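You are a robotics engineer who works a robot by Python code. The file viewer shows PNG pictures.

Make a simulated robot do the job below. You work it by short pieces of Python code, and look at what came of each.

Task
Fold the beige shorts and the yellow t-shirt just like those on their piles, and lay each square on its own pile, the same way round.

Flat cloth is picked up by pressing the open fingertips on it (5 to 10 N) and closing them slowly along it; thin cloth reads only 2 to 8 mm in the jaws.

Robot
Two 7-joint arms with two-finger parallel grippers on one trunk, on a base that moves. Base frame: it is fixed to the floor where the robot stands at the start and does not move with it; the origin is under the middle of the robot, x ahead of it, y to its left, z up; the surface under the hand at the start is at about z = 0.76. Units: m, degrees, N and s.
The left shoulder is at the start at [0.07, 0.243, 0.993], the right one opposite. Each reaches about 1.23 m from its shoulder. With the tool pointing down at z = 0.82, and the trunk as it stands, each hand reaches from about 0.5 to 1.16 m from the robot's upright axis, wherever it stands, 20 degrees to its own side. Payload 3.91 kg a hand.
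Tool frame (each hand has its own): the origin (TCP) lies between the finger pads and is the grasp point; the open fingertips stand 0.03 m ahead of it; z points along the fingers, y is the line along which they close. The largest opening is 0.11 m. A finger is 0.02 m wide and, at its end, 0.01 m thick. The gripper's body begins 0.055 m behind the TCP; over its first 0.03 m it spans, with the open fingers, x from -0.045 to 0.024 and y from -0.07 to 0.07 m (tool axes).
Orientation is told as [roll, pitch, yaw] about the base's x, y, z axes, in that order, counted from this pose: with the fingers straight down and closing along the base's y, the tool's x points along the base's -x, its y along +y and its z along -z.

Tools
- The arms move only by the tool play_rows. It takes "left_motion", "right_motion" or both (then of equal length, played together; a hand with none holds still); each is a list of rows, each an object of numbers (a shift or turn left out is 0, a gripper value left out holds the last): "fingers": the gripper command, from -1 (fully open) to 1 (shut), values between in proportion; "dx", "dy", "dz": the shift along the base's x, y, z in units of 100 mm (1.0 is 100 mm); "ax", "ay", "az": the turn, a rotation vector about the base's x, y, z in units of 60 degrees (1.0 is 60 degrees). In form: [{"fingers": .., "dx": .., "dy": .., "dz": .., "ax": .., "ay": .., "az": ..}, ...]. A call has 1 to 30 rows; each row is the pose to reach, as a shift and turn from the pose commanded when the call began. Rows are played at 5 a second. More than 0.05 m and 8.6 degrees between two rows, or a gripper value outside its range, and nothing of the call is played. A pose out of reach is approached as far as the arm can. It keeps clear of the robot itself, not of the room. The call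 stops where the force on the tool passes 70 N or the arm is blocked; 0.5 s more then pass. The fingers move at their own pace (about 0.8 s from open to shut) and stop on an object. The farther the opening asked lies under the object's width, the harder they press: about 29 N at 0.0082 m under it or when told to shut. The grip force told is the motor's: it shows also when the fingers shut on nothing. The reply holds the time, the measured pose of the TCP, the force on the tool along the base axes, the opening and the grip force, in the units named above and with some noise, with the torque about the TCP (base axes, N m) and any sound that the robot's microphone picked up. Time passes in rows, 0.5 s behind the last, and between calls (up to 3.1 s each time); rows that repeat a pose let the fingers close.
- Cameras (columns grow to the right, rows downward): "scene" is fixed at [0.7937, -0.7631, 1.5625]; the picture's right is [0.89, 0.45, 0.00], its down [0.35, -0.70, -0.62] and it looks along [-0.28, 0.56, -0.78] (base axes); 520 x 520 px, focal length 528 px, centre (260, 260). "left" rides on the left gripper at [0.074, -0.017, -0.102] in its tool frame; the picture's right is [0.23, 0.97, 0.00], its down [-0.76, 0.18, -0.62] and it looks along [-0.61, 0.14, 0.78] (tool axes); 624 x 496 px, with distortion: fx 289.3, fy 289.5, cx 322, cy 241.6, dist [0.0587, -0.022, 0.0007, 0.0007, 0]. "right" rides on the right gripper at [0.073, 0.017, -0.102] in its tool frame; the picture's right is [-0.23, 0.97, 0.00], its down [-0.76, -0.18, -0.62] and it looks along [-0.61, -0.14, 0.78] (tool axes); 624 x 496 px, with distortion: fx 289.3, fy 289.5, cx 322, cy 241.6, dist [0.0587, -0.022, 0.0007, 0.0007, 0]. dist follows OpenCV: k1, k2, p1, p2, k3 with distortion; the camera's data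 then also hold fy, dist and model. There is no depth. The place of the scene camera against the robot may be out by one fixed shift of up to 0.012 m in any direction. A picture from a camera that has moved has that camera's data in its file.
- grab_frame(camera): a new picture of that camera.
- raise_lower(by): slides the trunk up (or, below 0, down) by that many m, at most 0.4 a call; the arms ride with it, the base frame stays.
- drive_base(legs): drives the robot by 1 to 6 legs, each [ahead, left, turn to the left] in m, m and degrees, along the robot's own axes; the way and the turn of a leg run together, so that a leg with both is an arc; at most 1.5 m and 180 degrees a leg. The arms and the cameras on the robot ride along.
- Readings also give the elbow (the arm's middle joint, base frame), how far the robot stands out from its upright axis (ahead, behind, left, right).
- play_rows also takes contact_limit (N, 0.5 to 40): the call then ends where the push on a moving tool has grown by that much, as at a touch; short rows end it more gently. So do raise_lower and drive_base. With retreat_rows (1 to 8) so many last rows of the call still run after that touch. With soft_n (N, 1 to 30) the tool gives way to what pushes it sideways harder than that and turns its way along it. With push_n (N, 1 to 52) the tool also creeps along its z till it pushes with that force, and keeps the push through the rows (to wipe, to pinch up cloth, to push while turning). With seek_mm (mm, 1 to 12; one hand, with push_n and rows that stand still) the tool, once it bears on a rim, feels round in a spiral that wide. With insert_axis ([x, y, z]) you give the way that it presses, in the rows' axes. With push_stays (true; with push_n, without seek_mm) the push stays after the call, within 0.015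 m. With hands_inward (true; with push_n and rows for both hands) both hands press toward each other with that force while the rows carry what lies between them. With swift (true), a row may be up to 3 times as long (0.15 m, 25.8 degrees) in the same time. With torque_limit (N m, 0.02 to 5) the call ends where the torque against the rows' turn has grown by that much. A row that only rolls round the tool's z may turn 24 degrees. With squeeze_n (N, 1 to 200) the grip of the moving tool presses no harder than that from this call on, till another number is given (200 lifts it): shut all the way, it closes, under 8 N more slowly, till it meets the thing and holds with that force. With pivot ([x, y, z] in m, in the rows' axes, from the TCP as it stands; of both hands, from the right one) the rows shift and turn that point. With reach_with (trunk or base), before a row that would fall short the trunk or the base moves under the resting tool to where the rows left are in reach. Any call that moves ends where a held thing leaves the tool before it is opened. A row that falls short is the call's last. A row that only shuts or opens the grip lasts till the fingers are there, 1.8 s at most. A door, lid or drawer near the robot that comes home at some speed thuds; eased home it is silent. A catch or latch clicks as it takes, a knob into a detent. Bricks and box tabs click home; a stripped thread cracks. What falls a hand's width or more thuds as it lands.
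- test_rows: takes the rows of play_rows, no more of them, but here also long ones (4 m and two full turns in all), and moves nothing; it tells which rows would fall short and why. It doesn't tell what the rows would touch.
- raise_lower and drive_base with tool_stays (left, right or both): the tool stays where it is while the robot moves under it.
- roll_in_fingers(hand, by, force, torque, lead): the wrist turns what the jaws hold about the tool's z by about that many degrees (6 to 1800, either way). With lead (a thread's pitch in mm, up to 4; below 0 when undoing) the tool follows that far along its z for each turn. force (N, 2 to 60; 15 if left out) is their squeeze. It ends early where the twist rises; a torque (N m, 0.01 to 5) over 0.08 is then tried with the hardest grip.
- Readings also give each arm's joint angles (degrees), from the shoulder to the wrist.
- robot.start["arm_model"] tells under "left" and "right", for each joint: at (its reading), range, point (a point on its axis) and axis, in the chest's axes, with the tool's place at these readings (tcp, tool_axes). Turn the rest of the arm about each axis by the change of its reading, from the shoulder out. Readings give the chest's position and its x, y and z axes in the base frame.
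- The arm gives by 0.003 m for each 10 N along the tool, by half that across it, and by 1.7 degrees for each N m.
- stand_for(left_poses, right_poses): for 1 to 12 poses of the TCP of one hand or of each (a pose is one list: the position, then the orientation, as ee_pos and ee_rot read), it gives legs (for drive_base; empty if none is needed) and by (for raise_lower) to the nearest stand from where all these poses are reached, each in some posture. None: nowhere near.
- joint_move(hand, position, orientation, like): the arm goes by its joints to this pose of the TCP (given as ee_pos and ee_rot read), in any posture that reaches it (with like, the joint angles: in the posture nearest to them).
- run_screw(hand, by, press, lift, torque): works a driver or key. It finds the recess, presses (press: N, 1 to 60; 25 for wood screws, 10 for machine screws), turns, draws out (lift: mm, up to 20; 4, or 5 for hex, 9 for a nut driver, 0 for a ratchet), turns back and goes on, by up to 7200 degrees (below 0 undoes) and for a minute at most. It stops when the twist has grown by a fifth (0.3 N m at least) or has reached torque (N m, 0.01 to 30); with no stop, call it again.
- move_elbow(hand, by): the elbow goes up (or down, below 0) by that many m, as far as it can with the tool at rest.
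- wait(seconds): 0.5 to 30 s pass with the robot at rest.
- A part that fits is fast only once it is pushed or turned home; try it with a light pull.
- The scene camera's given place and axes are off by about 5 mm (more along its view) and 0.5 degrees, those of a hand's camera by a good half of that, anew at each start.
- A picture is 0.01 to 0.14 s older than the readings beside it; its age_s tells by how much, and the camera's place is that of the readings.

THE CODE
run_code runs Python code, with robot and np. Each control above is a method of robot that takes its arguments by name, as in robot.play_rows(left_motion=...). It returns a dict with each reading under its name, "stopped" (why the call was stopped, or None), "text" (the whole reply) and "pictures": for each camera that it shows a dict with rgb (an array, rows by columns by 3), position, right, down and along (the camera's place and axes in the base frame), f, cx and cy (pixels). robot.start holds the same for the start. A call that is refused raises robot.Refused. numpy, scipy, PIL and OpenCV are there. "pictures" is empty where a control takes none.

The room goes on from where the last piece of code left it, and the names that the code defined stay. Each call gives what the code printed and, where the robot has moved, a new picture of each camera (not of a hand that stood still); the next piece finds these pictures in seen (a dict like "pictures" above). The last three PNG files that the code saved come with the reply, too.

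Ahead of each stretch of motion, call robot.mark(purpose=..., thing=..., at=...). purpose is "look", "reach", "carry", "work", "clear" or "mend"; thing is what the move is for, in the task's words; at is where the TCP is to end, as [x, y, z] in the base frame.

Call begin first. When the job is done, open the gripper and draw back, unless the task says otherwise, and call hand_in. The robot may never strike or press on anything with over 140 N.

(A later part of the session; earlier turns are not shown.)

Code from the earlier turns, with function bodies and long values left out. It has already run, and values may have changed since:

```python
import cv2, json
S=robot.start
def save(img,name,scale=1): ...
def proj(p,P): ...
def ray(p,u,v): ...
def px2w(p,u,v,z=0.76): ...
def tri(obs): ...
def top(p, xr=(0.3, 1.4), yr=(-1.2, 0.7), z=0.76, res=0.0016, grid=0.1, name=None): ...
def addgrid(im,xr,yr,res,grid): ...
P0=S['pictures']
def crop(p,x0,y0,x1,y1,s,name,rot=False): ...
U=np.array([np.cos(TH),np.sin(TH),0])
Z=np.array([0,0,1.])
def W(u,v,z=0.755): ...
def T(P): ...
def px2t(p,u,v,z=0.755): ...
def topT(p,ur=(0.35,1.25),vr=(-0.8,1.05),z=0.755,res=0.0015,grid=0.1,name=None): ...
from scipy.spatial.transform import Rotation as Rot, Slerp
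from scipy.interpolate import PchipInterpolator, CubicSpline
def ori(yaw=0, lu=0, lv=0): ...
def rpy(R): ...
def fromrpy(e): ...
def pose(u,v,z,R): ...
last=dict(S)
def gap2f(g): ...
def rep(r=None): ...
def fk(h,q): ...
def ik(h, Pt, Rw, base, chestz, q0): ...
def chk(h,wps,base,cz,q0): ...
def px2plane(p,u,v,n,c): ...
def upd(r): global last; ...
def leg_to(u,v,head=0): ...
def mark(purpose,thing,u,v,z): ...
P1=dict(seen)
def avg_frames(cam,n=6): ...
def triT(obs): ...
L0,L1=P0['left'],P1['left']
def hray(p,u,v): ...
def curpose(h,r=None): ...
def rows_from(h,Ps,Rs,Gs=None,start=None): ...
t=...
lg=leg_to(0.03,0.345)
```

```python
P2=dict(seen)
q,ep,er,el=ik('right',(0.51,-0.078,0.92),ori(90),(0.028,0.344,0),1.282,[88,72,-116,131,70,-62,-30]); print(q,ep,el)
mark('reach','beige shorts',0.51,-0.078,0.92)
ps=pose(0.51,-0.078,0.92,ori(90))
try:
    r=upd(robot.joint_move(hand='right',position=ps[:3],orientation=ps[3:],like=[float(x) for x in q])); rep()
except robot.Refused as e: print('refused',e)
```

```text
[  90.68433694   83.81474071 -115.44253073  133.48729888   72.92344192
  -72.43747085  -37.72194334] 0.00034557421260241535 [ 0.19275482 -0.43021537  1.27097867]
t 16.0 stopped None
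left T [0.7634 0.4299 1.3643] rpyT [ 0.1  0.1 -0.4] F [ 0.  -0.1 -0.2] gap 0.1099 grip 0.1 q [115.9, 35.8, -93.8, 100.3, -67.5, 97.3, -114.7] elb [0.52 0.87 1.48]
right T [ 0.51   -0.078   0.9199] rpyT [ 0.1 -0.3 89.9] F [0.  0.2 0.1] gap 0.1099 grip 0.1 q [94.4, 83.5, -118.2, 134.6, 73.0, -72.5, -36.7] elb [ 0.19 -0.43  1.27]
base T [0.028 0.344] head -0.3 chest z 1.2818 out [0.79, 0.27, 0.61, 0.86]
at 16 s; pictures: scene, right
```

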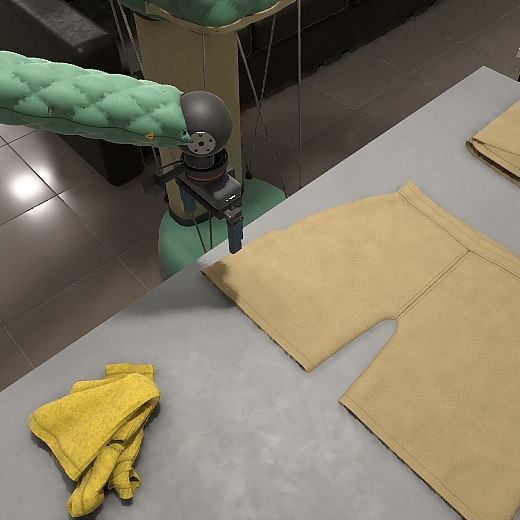

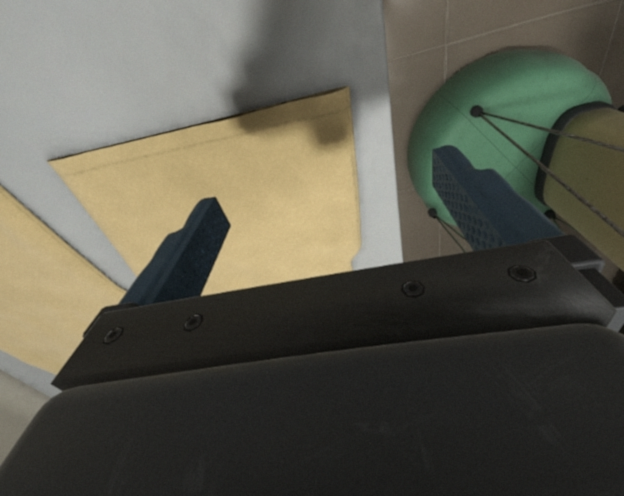

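```python
P3=dict(seen)
print('hem corner',px2t(P3['right'],348.5,87.5,0.757),triT([(P3['right'],348.5,87.5),(P1['scene'],202,271.5)]),triT([(P3['right'],50,160),(P1['scene'],308.5,372)]))
CMDG={'left':0.11,'right':0.11}
def plan(wps,vmax=0.22,wmax=40,ease=True,nmin=2,start=None,smooth=True):
    # wps: {hand:[(pos,R or None,gap or None),...]} same count for both hands
    hs=list(wps); K=len(wps[hs[0]]); D={}
    for h in hs:
        p0,r0=(start or {}).get(h) or curpose(h); Ps=[np.array(p0)];Rs=[r0];Gs=[CMDG[h]]
        for w in wps[h]:
            Ps.append(np.array(w[0],float) if w[0] is not None else Ps[-1]); Rs.append(w[1] if len(w)>1 and w[1] is not None else Rs[-1]); Gs.append(w[2] if len(w)>2 and w[2] is not None else Gs[-1])
        D[h]=(np.array(Ps),Rs,np.array(Gs),any(len(w)>2 and w[2] is not None for w in wps[h]))
    seg=np.array([max(max(np.linalg.norm(D[h][0][k+1]-D[h][0][k])/vmax,np.degrees((D[h][1][k+1]*D[h][1][k].inv()).magnitude())/wmax,1e-3) for h in hs),1e-3) for k in range(K)])
    t=np.r_[0,np.cumsum(seg)]; tt=np.linspace(0,t[-1],600); F={}
    for h in hs:
        P=PchipInterpolator(t,D[h][0])(tt) if smooth else np.stack([np.interp(tt,t,D[h][0][:,i]) for i in range(3)],1)
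        F[h]=(P,Slerp(t,Rot.concatenate(D[h][1]))(tt),np.interp(tt,t,D[h][2]))
    dt=np.max([np.maximum(np.linalg.norm(np.diff(F[h][0],axis=0),axis=1)/vmax,np.degrees((F[h][1][1:]*F[h][1][:-1].inv()).magnitude())/wmax) for h in hs],0)+1e-7
    s=np.r_[0,np.cumsum(dt)]; Tt=s[-1]
    for n in range(max(nmin,int(Tt/0.2)),200):
        w=np.ones(n)
        if ease and n>=4: w[0]=0.45;w[1]=0.8;w[-1]=0.35;w[-2]=0.7
        if Tt/w.sum()<=0.2: break
    idx=np.interp(np.cumsum(w)/w.sum()*Tt,s,np.arange(600))
    out={}
    for h in hs:
        P=np.stack([np.interp(idx,np.arange(600),F[h][0][:,i]) for i in range(3)],1); R=Slerp(np.arange(600),F[h][1])(np.clip(idx,0,599)); G=np.interp(idx,np.arange(600),F[h][2])
        out[h]=(P,[R[i] for i in range(n)],list(G) if D[h][3] else None)
    return out
def play(pl,test=False,start=None,quiet=False,**kw):
    n=len(next(iter(pl.values()))[0]); st={h:((start or {}).get(h) or curpose(h)) for h in pl}
    nch=int(np.ceil(n/30)); cuts=np.linspace(0,n,nch+1).round().astype(int)
    if test:
        ii=np.unique(np.linspace(0,n-1,min(n,30)).round().astype(int))
        t=robot.test_rows(**{h+'_motion':rows_from(h,[pl[h][0][i] for i in ii],[pl[h][1][i] for i in ii],None,st[h]) for h in pl}); print(n,'rows:',t['text']); return 'every row is in reach' in t['text']
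    for a,b in zip(cuts[:-1],cuts[1:]):
        args={h+'_motion':rows_from(h,pl[h][0][a:b],pl[h][1][a:b],pl[h][2][a:b] if pl[h][2] else None,st[h]) for h in pl}
        r=upd(robot.play_rows(**args,**kw))
        for h in pl:
            if pl[h][2]: CMDG[h]=pl[h][2][b-1]
            st[h]=(pl[h][0][b-1],pl[h][1][b-1])
        if r['stopped']: break
    for h in pl: CMD[h]=st[h] if not r['stopped'] and 'push_n' not in kw else curpose(h)
    if not quiet: rep()
    return r
CMD={}
def go(wps,vmax=0.22,wmax=40,ease=True,nmin=2,smooth=True,start=None,**kw):
    pl=plan(wps,vmax,wmax,ease,nmin,start,smooth)
    if not play(pl,test=True,start=start): print('NOT PLAYED'); return None
    return play(pl,start=start,**kw)
mark('reach','beige shorts',0.627,0.365,0.82)
r=go({'left':[((0.65,0.38,0.98),ori(75),0.05),((0.627,0.365,0.82),ori(90),0.036)],'right':[((0.509,-0.078,0.85),ori(90),0.05),((0.508,-0.078,0.82),ori(90),0.036)]})
```

```text
Traceback (most recent call last):
  File "code17", line 13
    seg=np.array([max(max(np.linalg.norm(D[h][0][k+1]-D[h][0][k])/vmax,np.degrees((D[h][1][k+1]*D[h][1][k].inv()).magnitude())/wmax,1e-3) for h in hs),1e-3) for k in range(K)])
                                                                                                                                                           ^
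SyntaxError: closing parenthesis ')' does not match opening parenthesis '['
at 16 s; pictures: none, as the robot has not moved
```

```python
P3=dict(seen)
print('hem corner',px2t(P3['right'],348.5,87.5,0.757),triT([(P3['right'],348.5,87.5),(P1['scene'],202,271.5)]),triT([(P3['right'],50,160),(P1['scene'],308.5,372)]))
CMDG={'left':0.11,'right':0.11}
def plan(wps,vmax=0.22,wmax=40,ease=True,nmin=2,start=None,smooth=True):
    hs=list(wps); K=len(wps[hs[0]]); D={}
    for h in hs:
        p0,r0=(start or {}).get(h) or curpose(h); Ps=[np.array(p0)];Rs=[r0];Gs=[CMDG[h]]
        for w in wps[h]:
            Ps.append(np.array(w[0],float) if w[0] is not None else Ps[-1]); Rs.append(w[1] if len(w)>1 and w[1] is not None else Rs[-1]); Gs.append(w[2] if len(w)>2 and w[2] is not None else Gs[-1])
        D[h]=(np.array(Ps),Rs,np.array(Gs),any(len(w)>2 and w[2] is not None for w in wps[h]))
    seg=np.array([max([max(np.linalg.norm(D[h][0][k+1]-D[h][0][k])/vmax,np.degrees((D[h][1][k+1]*D[h][1][k].inv()).magnitude())/wmax,1e-3) for h in hs]) for k in range(K)])
    t=np.r_[0,np.cumsum(seg)]; tt=np.linspace(0,t[-1],600); F={}
    for h in hs:
        P=PchipInterpolator(t,D[h][0])(tt) if smooth else np.stack([np.interp(tt,t,D[h][0][:,i]) for i in range(3)],1)
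        F[h]=(P,Slerp(t,Rot.concatenate(D[h][1]))(np.clip(tt,0,t[-1])),np.interp(tt,t,D[h][2]))
    dt=np.max([np.maximum(np.linalg.norm(np.diff(F[h][0],axis=0),axis=1)/vmax,np.degrees((F[h][1][1:]*F[h][1][:-1].inv()).magnitude())/wmax) for h in hs],0)+1e-7
    s=np.r_[0,np.cumsum(dt)]; Tt=s[-1]
    for n in range(max(nmin,int(Tt/0.2)),200):
        w=np.ones(n)
        if ease and n>=4: w[0]=0.45;w[1]=0.8;w[-1]=0.35;w[-2]=0.7
        if Tt/w.sum()<=0.2: break
    idx=np.interp(np.cumsum(w)/w.sum()*Tt,s,np.arange(600))
    out={}
    for h in hs:
        P=np.stack([np.interp(idx,np.arange(600),F[h][0][:,i]) for i in range(3)],1); R=Slerp(np.arange(600),F[h][1])(np.clip(idx,0,599)); G=np.interp(idx,np.arange(600),F[h][2])
        out[h]=(P,[R[i] for i in range(n)],list(G) if D[h][3] else None)
    return out
def play(pl,test=False,start=None,quiet=False,**kw):
    n=len(next(iter(pl.values()))[0]); st={h:((start or {}).get(h) or curpose(h)) for h in pl}
    nch=int(np.ceil(n/30)); cuts=np.linspace(0,n,nch+1).round().astype(int)
    if test:
        ii=np.unique(np.linspace(0,n-1,min(n,30)).round().astype(int))
        t=robot.test_rows(**{h+'_motion':rows_from(h,[pl[h][0][i] for i in ii],[pl[h][1][i] for i in ii],None,st[h]) for h in pl}); print(n,'rows:',t['text']); return 'every row is in reach' in t['text']
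    for a,b in zip(cuts[:-1],cuts[1:]):
        args={h+'_motion':rows_from(h,pl[h][0][a:b],pl[h][1][a:b],pl[h][2][a:b] if pl[h][2] else None,st[h]) for h in pl}
        r=upd(robot.play_rows(**args,**kw))
        for h in pl:
            if pl[h][2]: CMDG[h]=pl[h][2][b-1]
            st[h]=(pl[h][0][b-1],pl[h][1][b-1])
        if r['stopped']: break
    for h in pl: CMD[h]=st[h] if not r['stopped'] and 'push_n' not in kw else curpose(h)
    if not quiet: rep()
    return r
CMD={}
def go(wps,vmax=0.22,wmax=40,ease=True,nmin=2,smooth=True,start=None,**kw):
    pl=plan(wps,vmax,wmax,ease,nmin,start,smooth)
    if not play(pl,test=True,start=start): print('NOT PLAYED'); return None
    return play(pl,start=start,**kw)
mark('reach','beige shorts',0.627,0.365,0.82)
r=go({'left':[((0.65,0.38,0.98),ori(75),0.05),((0.627,0.365,0.82),ori(90),0.036)],'right':[((0.509,-0.078,0.85),ori(90),0.05),((0.508,-0.078,0.82),ori(90),0.036)]})
```

```text
hem corner [ 0.48344821 -0.09600683  0.757     ] (array([ 0.4833, -0.096 ,  0.7551]), [[0.1, -0.6], [0.2, -0.1]]) (array([ 0.769 , -0.0973,  0.7533]), [[-0.3, -0.8], [0.3, -0.3]])
15 rows: every row is in reach
t 20.0 stopped None
left T [0.6258 0.3676 0.8216] rpyT [ 0.  0. 90.] F [ 0.1 -0.2 -0.1] gap 0.0371 grip 0.1 q [87.3, 29.1, -118.8, 115.3, -106.7, 64.0, 1.1] elb [0.59 0.82 1.24]
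right T [ 0.5083 -0.0777  0.8205] rpyT [ 0.   0.2 90.2] F [-0.3  0.2  0.1] gap 0.036 grip 0.0 q [85.8, 78.3, -122.0, 129.2, 63.9, -63.4, -32.9] elb [ 0.23 -0.42  1.25]
base T [0.028 0.344] head -0.3 chest z 1.2833 out [0.67, 0.27, 0.56, 0.86]
at 20 s; pictures: scene, right, left
```

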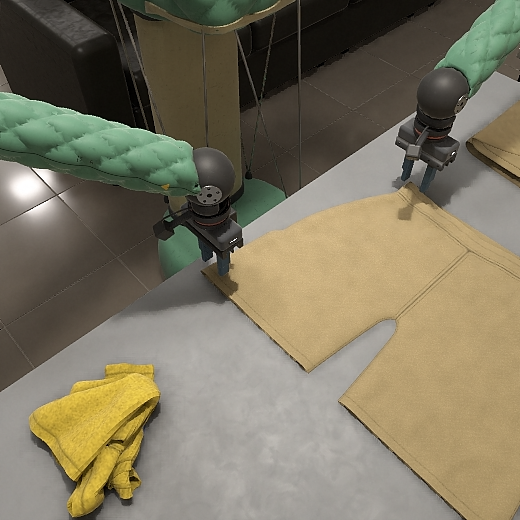

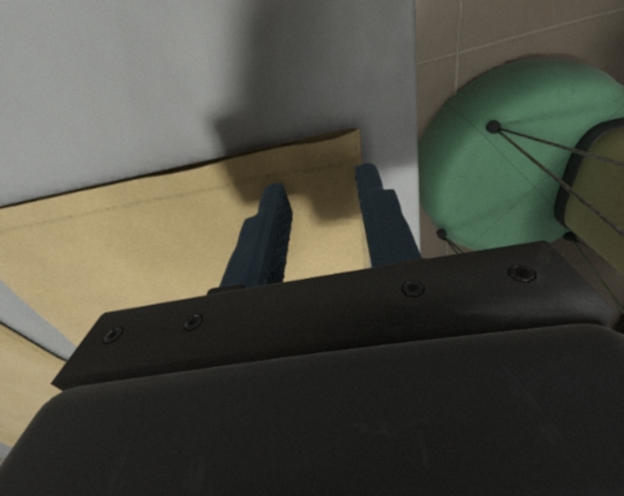

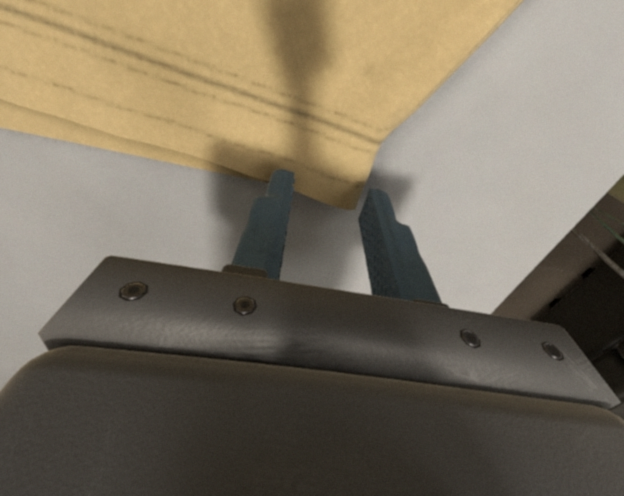

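```python
P4=dict(seen)
print(triT([(P4['left'],355,210),(P1['scene'],410.5,181.5)]),triT([(P4['left'],380,142),(P1['scene'],399,192.5)]))
print(triT([(P4['right'],359.5,128.5),(P3['right'],348.5,87.5),(P1['scene'],202,271.5)]))
def tips(h,p,z,r=None,gap=None,img=None,pos=None,R=None):
    r=r or last; c,Rc=curpose(h,r); c=pos if pos is not None else c; R=R or Rc; g=gap or r[h+'_finger_gap']; im=(p['rgb'] if img is None else img).copy()
    for s in(1,-1):
        q=np.array([W(*c)+R.apply([x,s*y,0.03]) for x,y in[(-.01,g/2),(.01,g/2),(.01,g/2+.01),(-.01,g/2+.01)]]); 
        if z is not None: q[:,2]=z
        uv=proj(p,q); cv2.polylines(im,[np.round(uv*16).astype(np.int32)],True,(255,0,0),1,cv2.LINE_AA,4)
    return im
save(np.hstack([tips('left',P4['left'],0.76)[60:280,200:450],tips('right',P4['right'],0.757)[60:280,200:450]]),'a.png',2.5)
```

```text
(array([0.6028, 0.3901, 0.7646]), [[-6.3, 1.5], [-1.9, -0.4]]) (array([0.605 , 0.3442, 0.7654]), [[-11.2, 0.5], [-2.5, -1.2]])
(array([ 0.483 , -0.0957,  0.7548]), [[-0.6, -0.5], [0.5, -0.4], [0.2, -0.1]])
at 20 s; pictures: a.png
```

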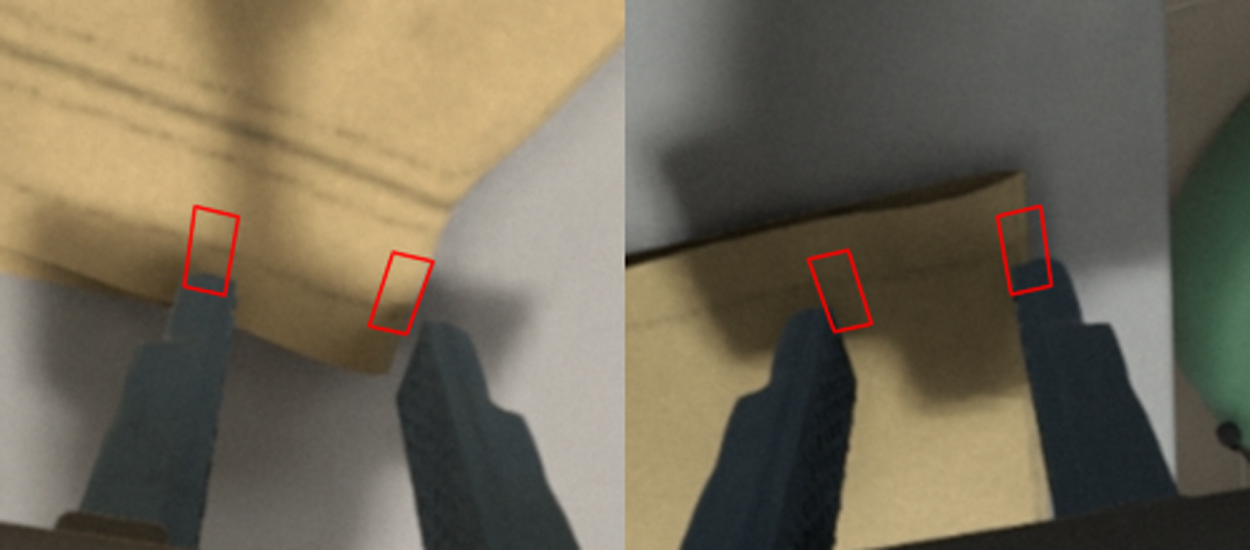

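```python
mark('reach','beige shorts',0.627,0.364,0.787)
r=go({'left':[((0.627,0.364,0.794),ori(90))],'right':[((0.510,-0.077,0.792),ori(90))]},vmax=0.08,quiet=True)
def still(hs,gs,**kw):
    r=upd(robot.play_rows(**{h+'_motion':[({'fingers':gap2f(g)} if g is not None else {'dz':0.0}) for g in gs] for h in hs},**kw))
    for h in hs:
        if gs[-1] is not None: CMDG[h]=gs[-1]
    return r
r=still(['left','right'],[None]*5,push_n=7); print(r['text'][:300]); rep()
```

```text
2 rows: every row is in reach
time_s: 22.5
left_ee_pos: [0.7147, 0.1189, 0.7931]
left_ee_rot: [0.0, -0.1, 69.3]
left_force: [-0.7, 1.3, 6.5]
left_mean force: [-0.28, 0.95, 4.6]
left_moment: [0.02, -0.11, 0.02]
left_finger_gap: 0.036
left_gripper_force: 0.0
left_joint angles: [85.0, 27.9, -119.3, 113.0, -108.4, 63.1, 1.0]
left_el
t 22.5 stopped None
left T [0.6268 0.3635 0.7931] rpyT [ 0.  -0.1 90. ] F [-1.1  1.   6.5] gap 0.036 grip 0.0 q [85.0, 27.9, -119.3, 113.0, -108.4, 63.1, 1.0] elb [0.59 0.81 1.22]
right T [ 0.5098 -0.0764  0.7922] rpyT [-0.2  0.1 90.2] F [-0.6  0.6  7.3] gap 0.0357 grip 0.2 q [83.0, 76.4, -122.4, 127.1, 61.7, -60.8, -31.7] elb [ 0.25 -0.42  1.25]
base T [0.028 0.344] head -0.3 chest z 1.2834 out [0.67, 0.27, 0.56, 0.85]
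at 23 s; pictures: scene, right, left
```

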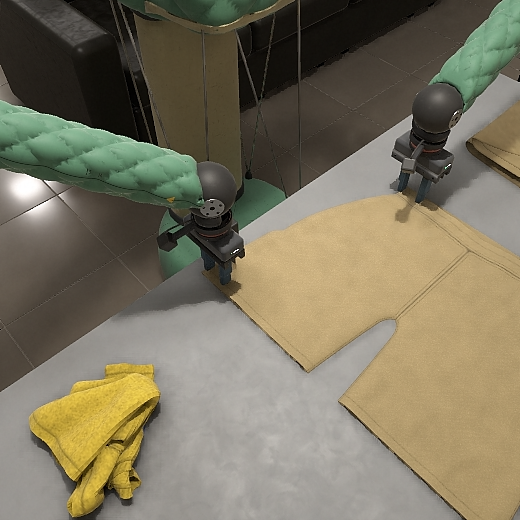

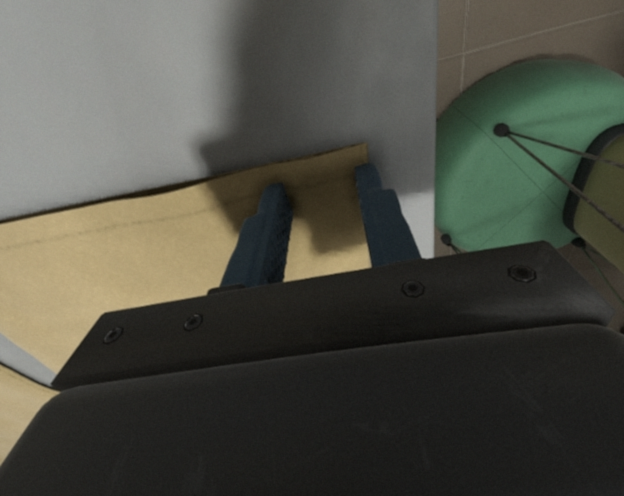

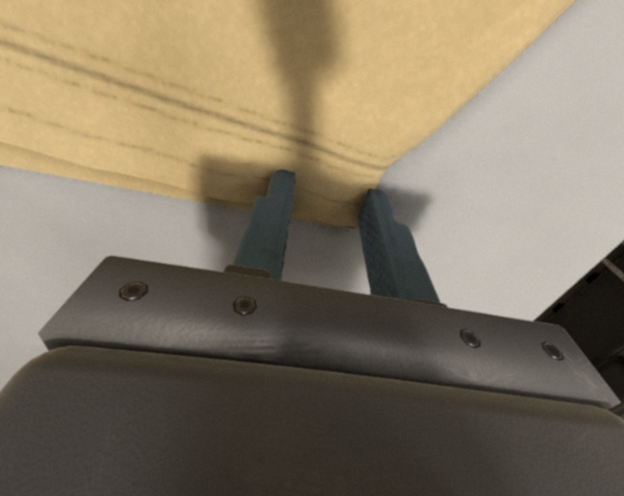

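```python
mark('work','beige shorts',0.627,0.364,0.793)
r=still(['left','right'],[0.030,0.024,0.018,0.012,0.006,0.0,0.0],push_n=7); rep()
```

```text
t 29.9 stopped None
left T [0.6266 0.363  0.7932] rpyT [-0.3  0.2 90.1] F [ 1.1 -1.2  6.1] gap 0.008 grip 26.9 q [84.9, 28.1, -119.1, 113.2, -108.9, 63.1, 1.4] elb [0.59 0.81 1.22]
right T [ 0.5104 -0.0765  0.7932] rpyT [ 0.  -0.2 89.8] F [0.7 1.9 7.5] gap 0.0077 grip 6.6 q [83.0, 76.5, -122.1, 127.0, 62.4, -60.7, -31.8] elb [ 0.25 -0.42  1.25]
base T [0.028 0.344] head -0.3 chest z 1.2833 out [0.67, 0.27, 0.56, 0.85]
at 30 s; pictures: scene, right, left
```

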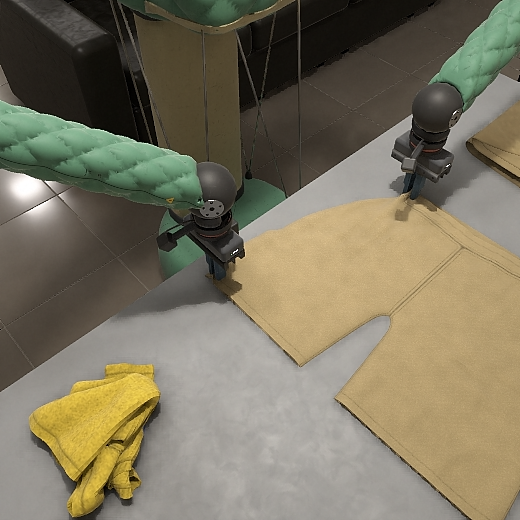

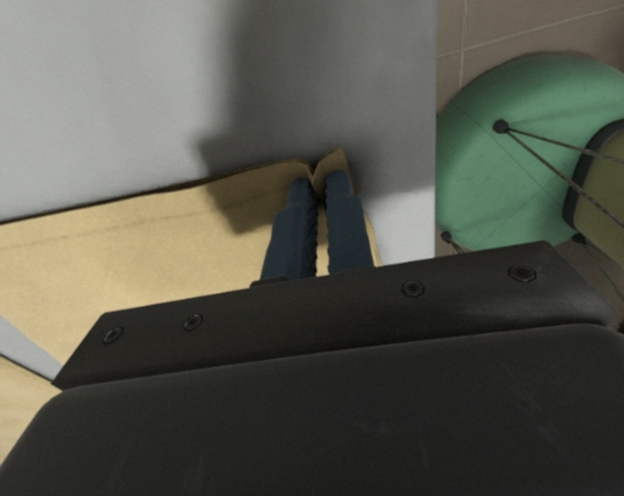

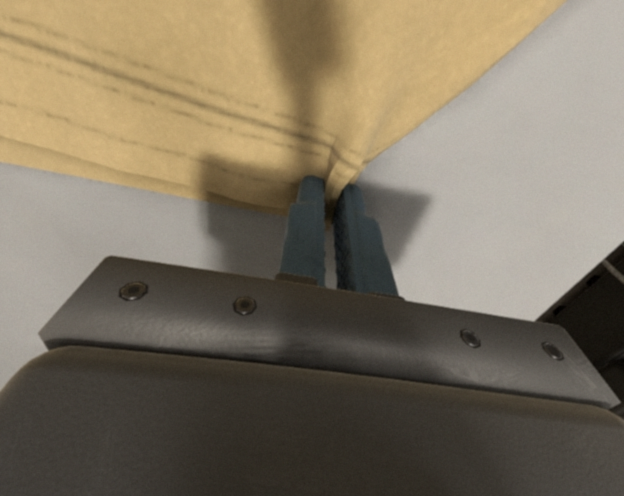

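```python
def tipw(u,v,z,R,g=None):
    a=T(R.apply([0,0,0.03])); return ((u-a[0],v-a[1],z-a[2]),R,g)
c=0.700; LL={'left':0.160,'right':0.277}; VV={'left':0.363,'right':-0.0765}
wp={}
for h in LL:
    L=LL[h]; w=[tipw(c-L+0.06,VV[h],0.778,ori(90)),tipw(c-L,VV[h],0.765+0.08*L+0.005,ori(90))]
    for a,lu in((30,0),(60,0),(90,-5)):
        w.append(tipw(c-0.97*L*np.cos(np.radians(a)),VV[h],0.763+0.88*L*np.sin(np.radians(a)),ori(90,lu)))
    wp[h]=w
mark('work','beige shorts',0.70,0.363,0.934)
r=go(wp,vmax=0.15)
```

```text
18 rows: every row is in reach
t 34.0 stopped None
left T [0.7022 0.3634 0.9311] rpyT [ 5.1 -0.2 90.1] F [-0.1 -1.  -0.9] gap 0.008 grip 26.1 q [93.5, 29.9, -111.3, 109.2, -88.8, 71.5, -11.8] elb [0.59 0.82 1.3 ]
right T [ 0.7015 -0.0772  1.0341] rpyT [ 4.7  0.2 90.4] F [ 0.   0.5 -0.4] gap 0.0073 grip 5.3 q [100.1, 68.2, -107.5, 113.4, 92.8, -84.3, -46.4] elb [ 0.33 -0.39  1.31]
base T [0.028 0.344] head -0.3 chest z 1.2788 out [0.75, 0.27, 0.57, 0.82]
at 34 s; pictures: scene, right, left
```

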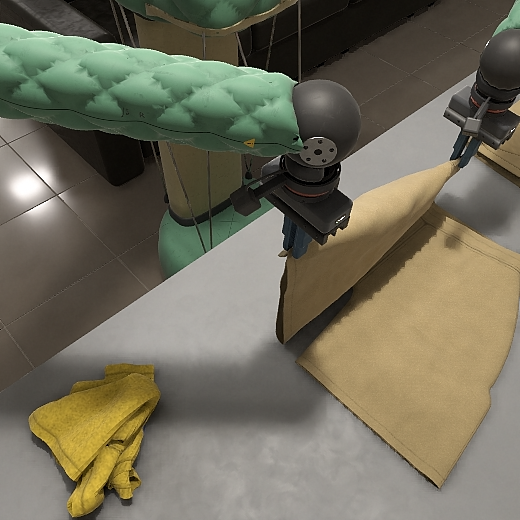

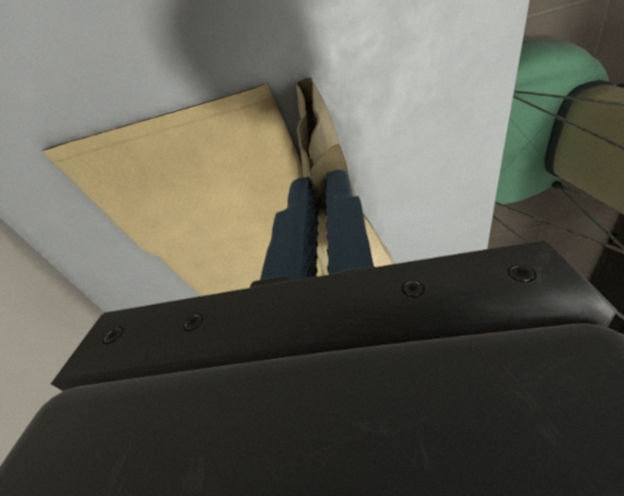

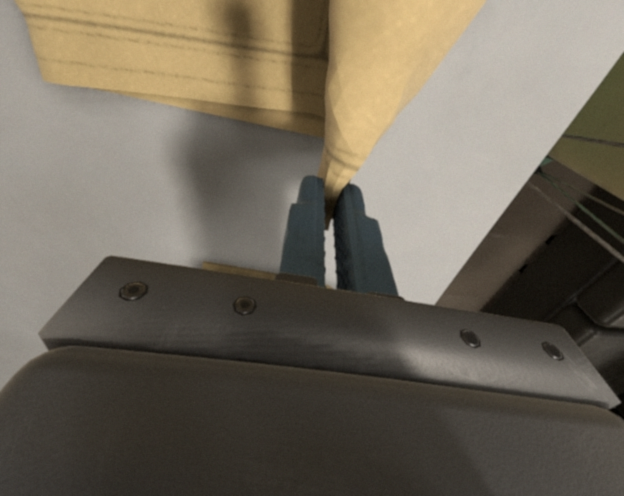

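```python
P5=dict(seen)
crop(P5['scene'],220,120,520,500,3,'a.png')
topT(P5['scene'],(0.6,1.1),(-0.2,0.5),z=0.758,res=0.0007,grid=0.05,name='b.png')
print('far hem outer',px2t(P5['right'],43.5,151.5,0.758),px2t(P5['scene'],440,489,0.758),'inner',px2t(P5['right'],269.5,84.5,0.758),px2t(P5['scene'],297,361,0.758))
print('far waist',px2t(P5['left'],45,82,0.762))
```

```text
far hem outer [ 1.02449776 -0.0886313   0.758     ] [ 1.02878472 -0.09411034  0.758     ] inner [ 0.73662582 -0.09752172  0.758     ] [ 0.74305042 -0.09960234  0.758     ]
far waist [0.90069041 0.38524843 0.762     ]
at 34 s; pictures: a.png, b.png
```

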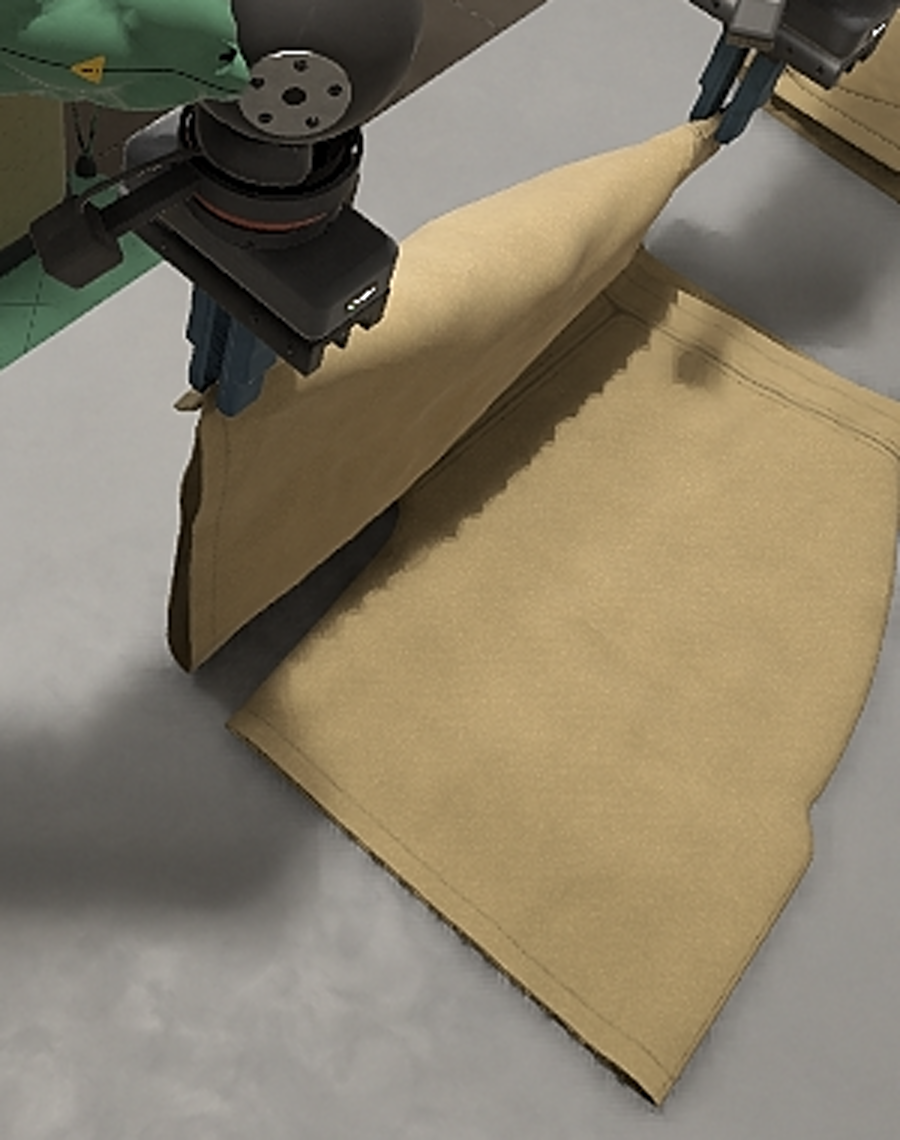

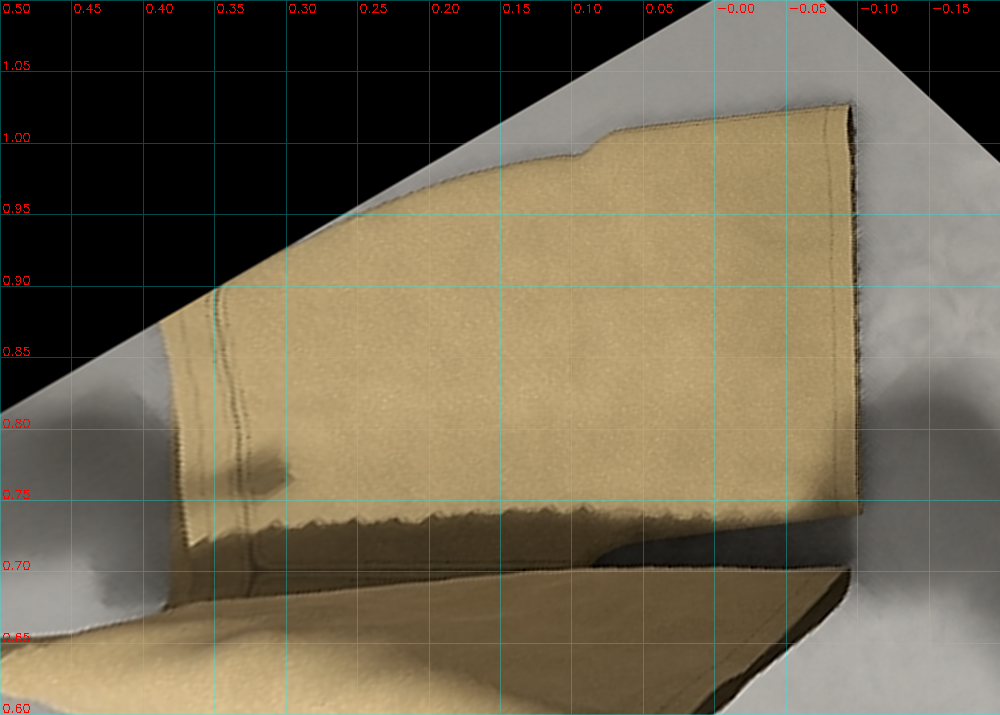

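```python
wp={}
for h,cc,L,vv in(('left',0.702,0.160,0.362),('right',0.706,0.277,-0.074)):
    w=[]
    for a,lu,k in((115,-10,0.93),(140,-15,0.95),(160,-19,0.96)):
        w.append(tipw(cc-k*L*np.cos(np.radians(a)),vv,0.765+k*L*np.sin(np.radians(a)),ori(90,lu)))
    w.append(tipw({'left':0.848,'right':0.970}[h],vv,0.792,ori(90,-20)))
    wp[h]=w
mark('work','beige shorts',0.858,0.362,0.82)
r=go(wp,vmax=0.15)
```

```text
15 rows: every row is in reach
t 37.8 stopped None
left T [0.859  0.3613 0.8201] rpyT [19.8 -0.2 90.1] F [ 0.4 -0.8 -0.3] gap 0.008 grip 27.0 q [82.4, 18.7, -108.9, 72.5, -74.8, 79.1, -39.1] elb [0.62 0.72 1.2 ]
right T [ 0.981  -0.0741  0.8201] rpyT [20.   0.2 89.8] F [-0.2  0.7 -0.1] gap 0.007 grip 4.0 q [80.4, 30.3, -107.7, 45.0, 104.6, -87.2, -77.1] elb [ 0.57 -0.15  1.19]
base T [0.028 0.344] head -0.3 chest z 1.282 out [1.08, 0.27, 0.48, 0.57]
at 38 s; pictures: scene, right, left
```

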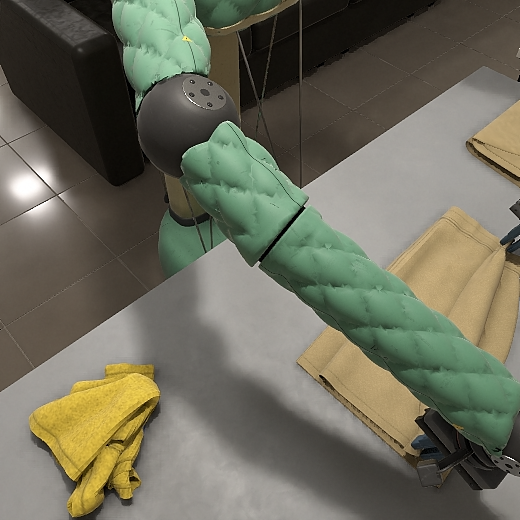

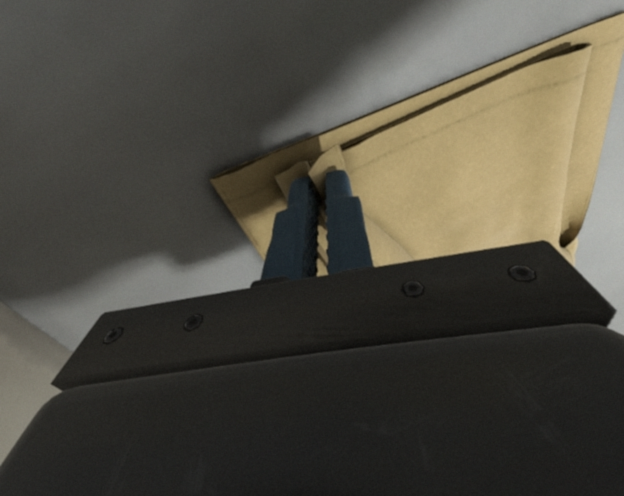

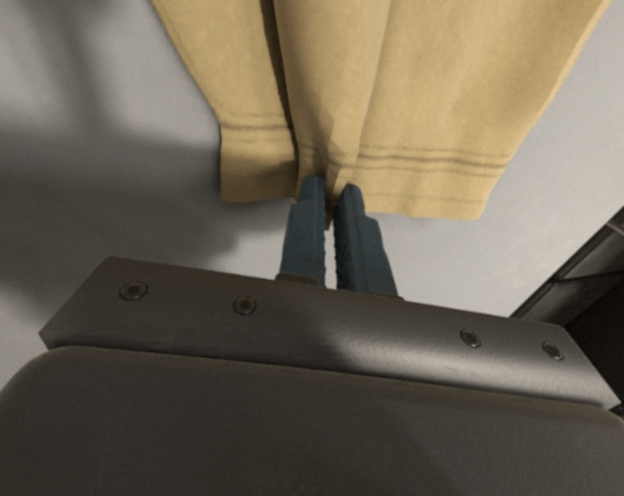

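```python
P6={c:avg_frames(c,4) for c in('left','right','scene')}
crop(P6['scene'],370,180,520,480,4,'a.png')
crop(P6['left'],130,0,624,270,2.4,'b.png')
crop(P6['right'],190,0,624,300,2.6,'c.png')
```

```text
at 38 s; pictures: a.png, b.png, c.png
```

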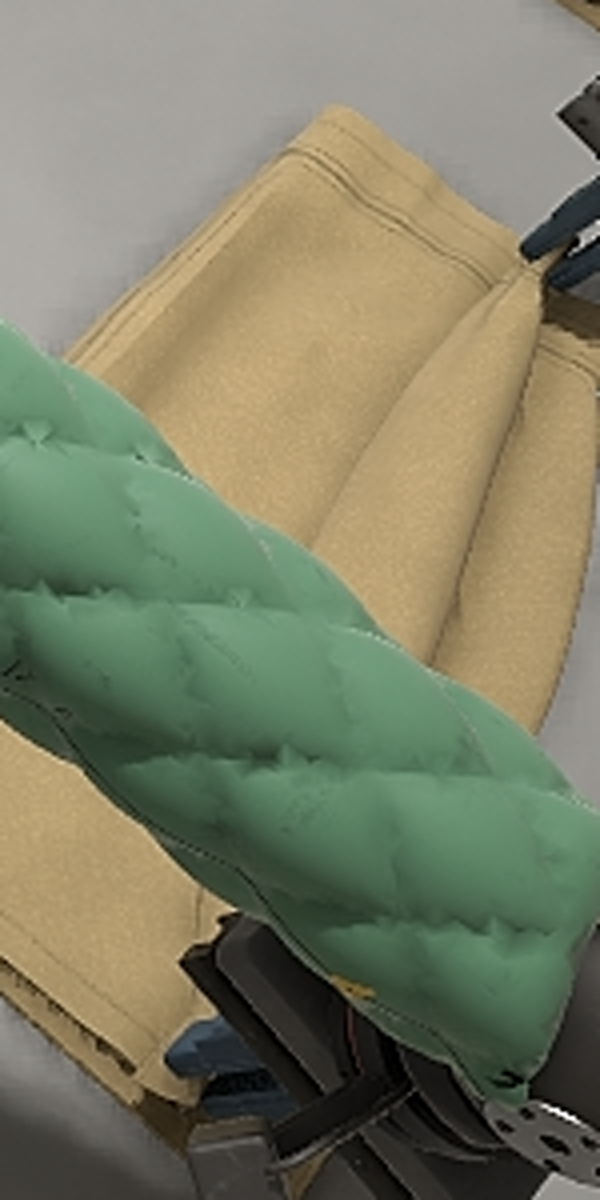

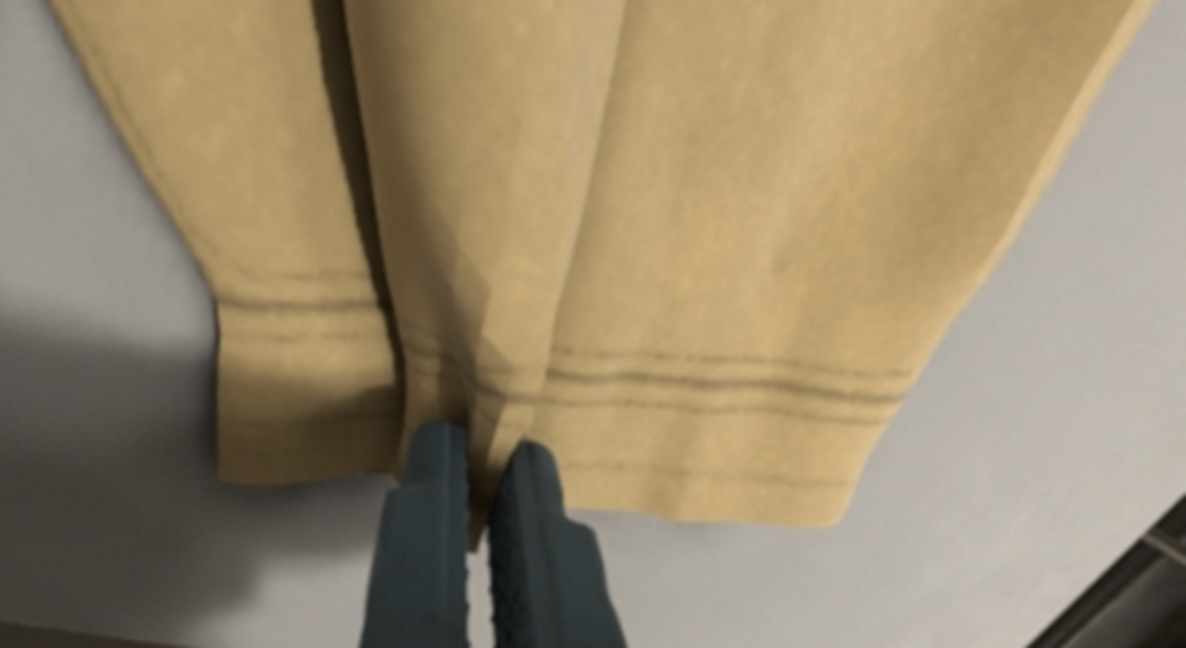

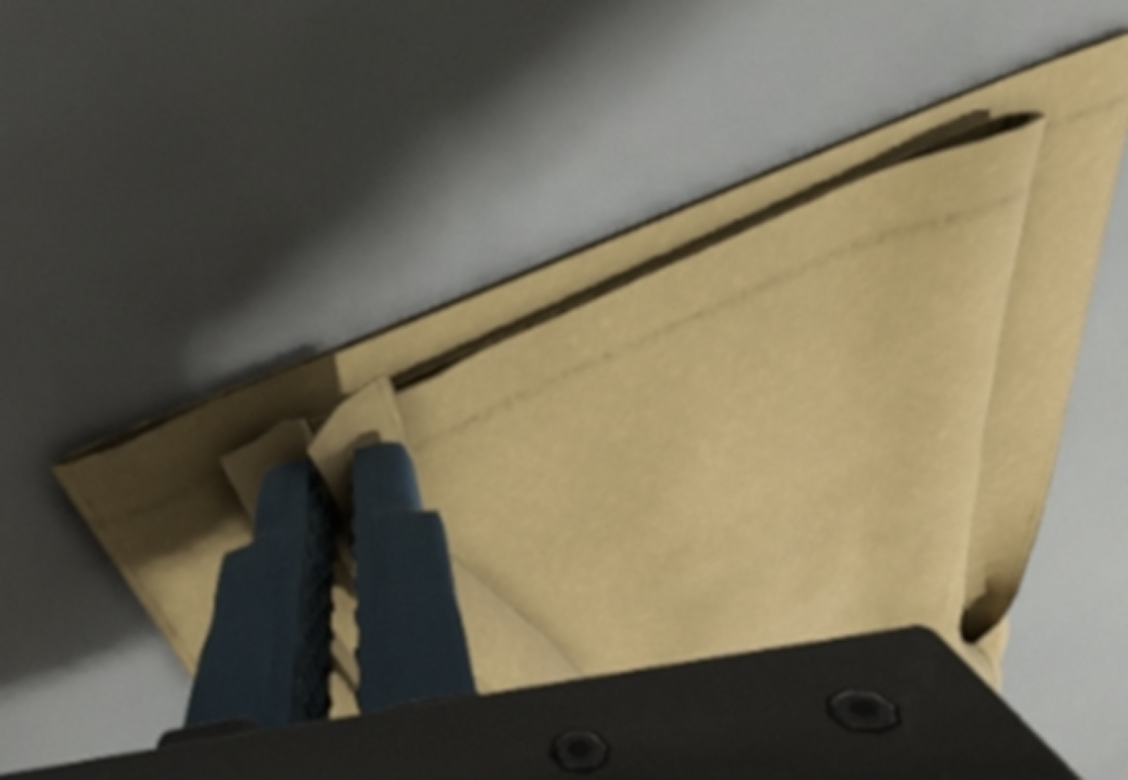

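```python
R_=P6['right'];L_=P6['left'];S_=P6['scene']
print('lower outer hem',px2t(R_,190+53/2.6,466/2.6,0.761),'lower inner (scene)',px2t(S_,297,361,0.761))
print('upper inner hem',[px2t(R_,190+1042/2.6,115/2.6,z) for z in(0.765,0.77)])
print('lower waist',px2t(L_,130+220/2.4,482/2.4,0.762),'fold at waist',[px2t(L_,130+838/2.4,523/2.4,z) for z in(0.765,0.775)])
topT(S_,(0.62,1.08),(-0.15,0.45),z=0.768,res=0.0006,grid=0.05,name='a.png')
topT(R_,(0.62,1.08),(-0.15,0.2),z=0.765,res=0.0006,grid=0.05,name='b.png')
topT(L_,(0.62,1.08),(0.2,0.45),z=0.765,res=0.0006,grid=0.05,name='c.png')
```

```text
lower outer hem [ 1.02083039 -0.09137227  0.761     ] lower inner (scene) [ 0.74405306 -0.10084904  0.761     ]
upper inner hem [array([ 0.77251141, -0.08861463,  0.765     ]), array([ 0.77971991, -0.09047526,  0.77      ])]
lower waist [0.89500142 0.38491266 0.762     ] fold at waist [array([0.67894877, 0.39742735, 0.765     ]), array([0.69475782, 0.38990048, 0.775     ])]
at 38 s; pictures: a.png, b.png, c.png
```

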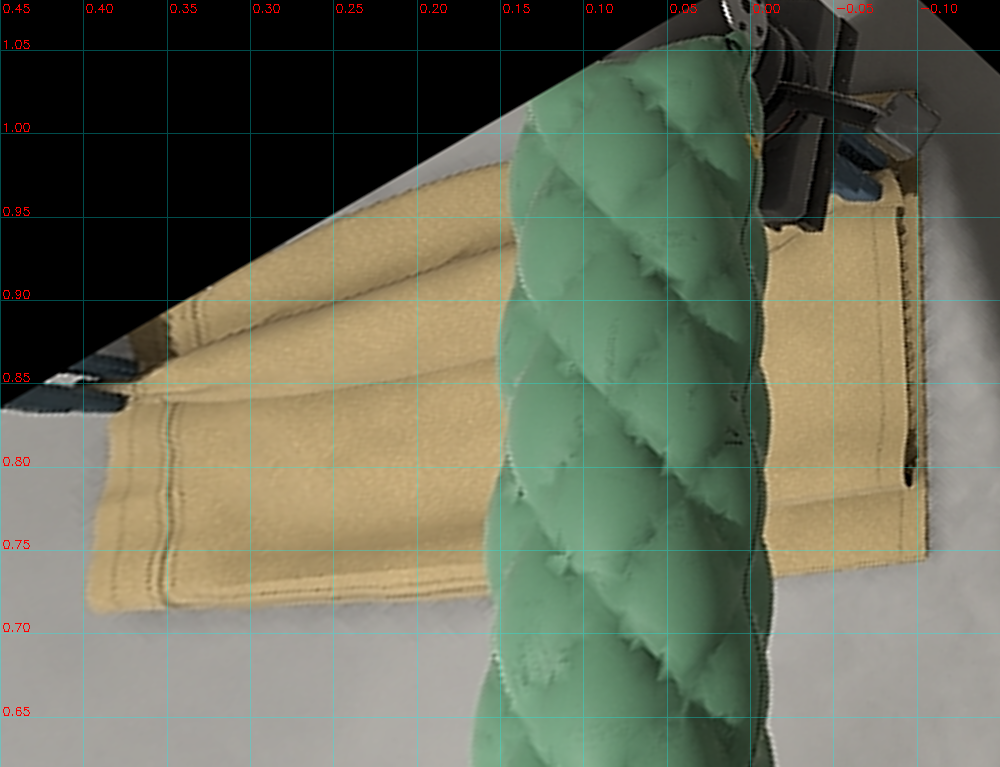

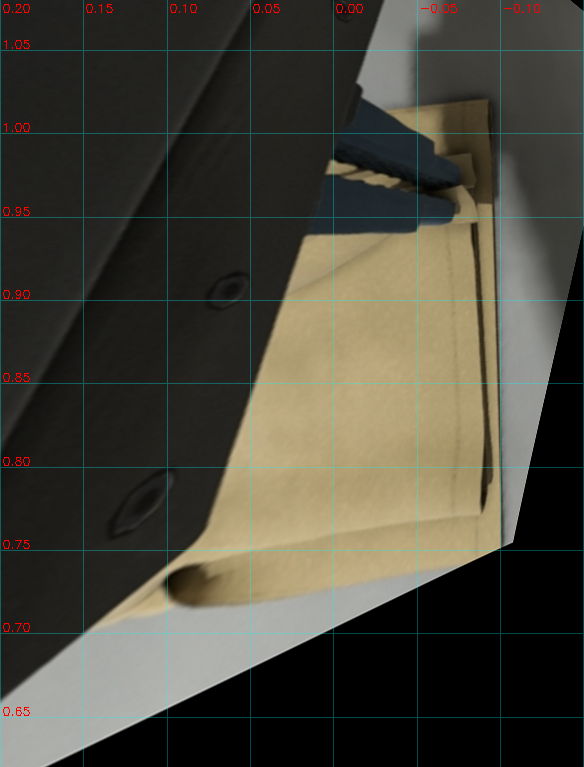

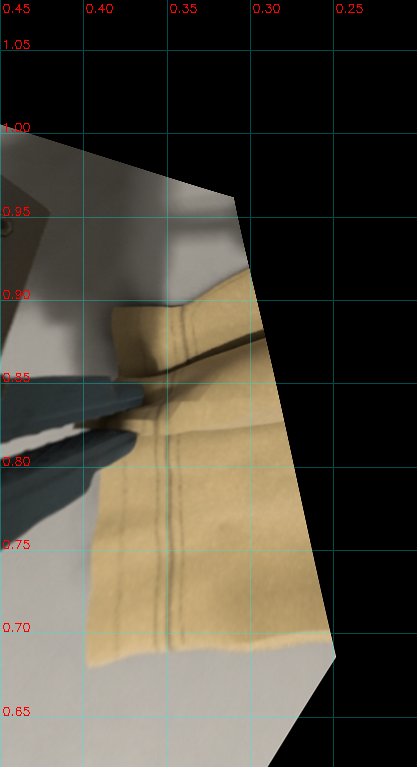

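```python
mark('mend','beige shorts',0.74,0.36,0.925)
wp={'left':[tipw(0.80,0.361,0.855,ori(90,-20)),tipw(0.730,0.360,0.897,ori(90,-20))],
    'right':[tipw(0.885,-0.076,0.915,ori(90,-20)),tipw(0.755,-0.079,1.003,ori(90,-20))]}
r=go(wp,vmax=0.17)
```

```text
11 rows: every row is in reach
t 40.5 stopped None
left T [0.7405 0.3607 0.9247] rpyT [20.2  0.1 90.1] F [ 0.2 -0.7 -0.2] gap 0.008 grip 26.5 q [89.7, 27.2, -108.1, 96.5, -73.6, 79.1, -24.6] elb [0.6  0.8  1.27]
right T [ 0.7658 -0.0787  1.0314] rpyT [20.1 -0.2 90.3] F [ 0.4  0.7 -0.9] gap 0.007 grip 4.7 q [97.2, 58.5, -106.6, 97.0, 104.2, -94.9, -53.5] elb [ 0.41 -0.34  1.31]
base T [0.028 0.344] head -0.3 chest z 1.2821 out [0.87, 0.27, 0.54, 0.78]
at 41 s; pictures: scene, right, left
```

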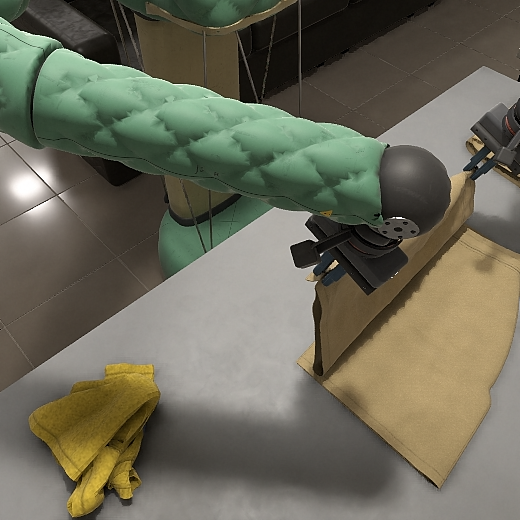

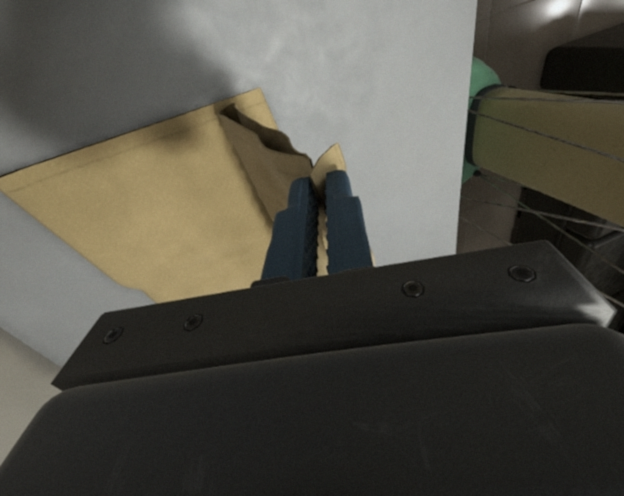

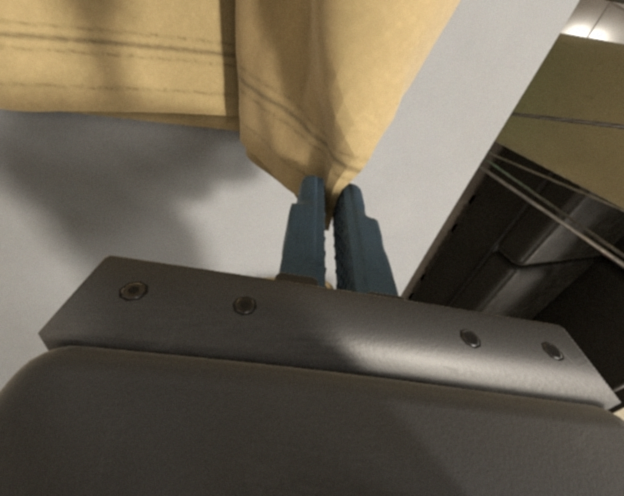

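```python
print(triT([(seen['right'],221,111),(seen['scene'],320,377)]))
wp={'left':[tipw(0.712,0.360,0.908,ori(90,-20))],'right':[tipw(0.730,-0.080,1.020,ori(90,-20))]}
r=go(wp,vmax=0.06)
```

```text
(array([ 0.7877, -0.0874,  0.748 ]), [[0.3, -1.1], [0.7, -0.0]])
3 rows: every row is in reach
t 43.1 stopped None
left T [0.7217 0.3599 0.9367] rpyT [20.2  0.1 90.1] F [ 0.3 -0.8 -0.1] gap 0.008 grip 25.8 q [90.4, 28.1, -107.9, 99.7, -73.6, 79.0, -22.5] elb [0.6  0.81 1.27]
right T [ 0.7394 -0.0807  1.0484] rpyT [20.2 -0.3 89.8] F [ 0.   0.8 -0.8] gap 0.007 grip 4.3 q [99.1, 61.0, -107.0, 101.0, 105.0, -95.6, -51.5] elb [ 0.39 -0.36  1.32]
base T [0.028 0.344] head -0.3 chest z 1.2819 out [0.84, 0.27, 0.55, 0.79]
at 43 s; pictures: scene, right, left
```

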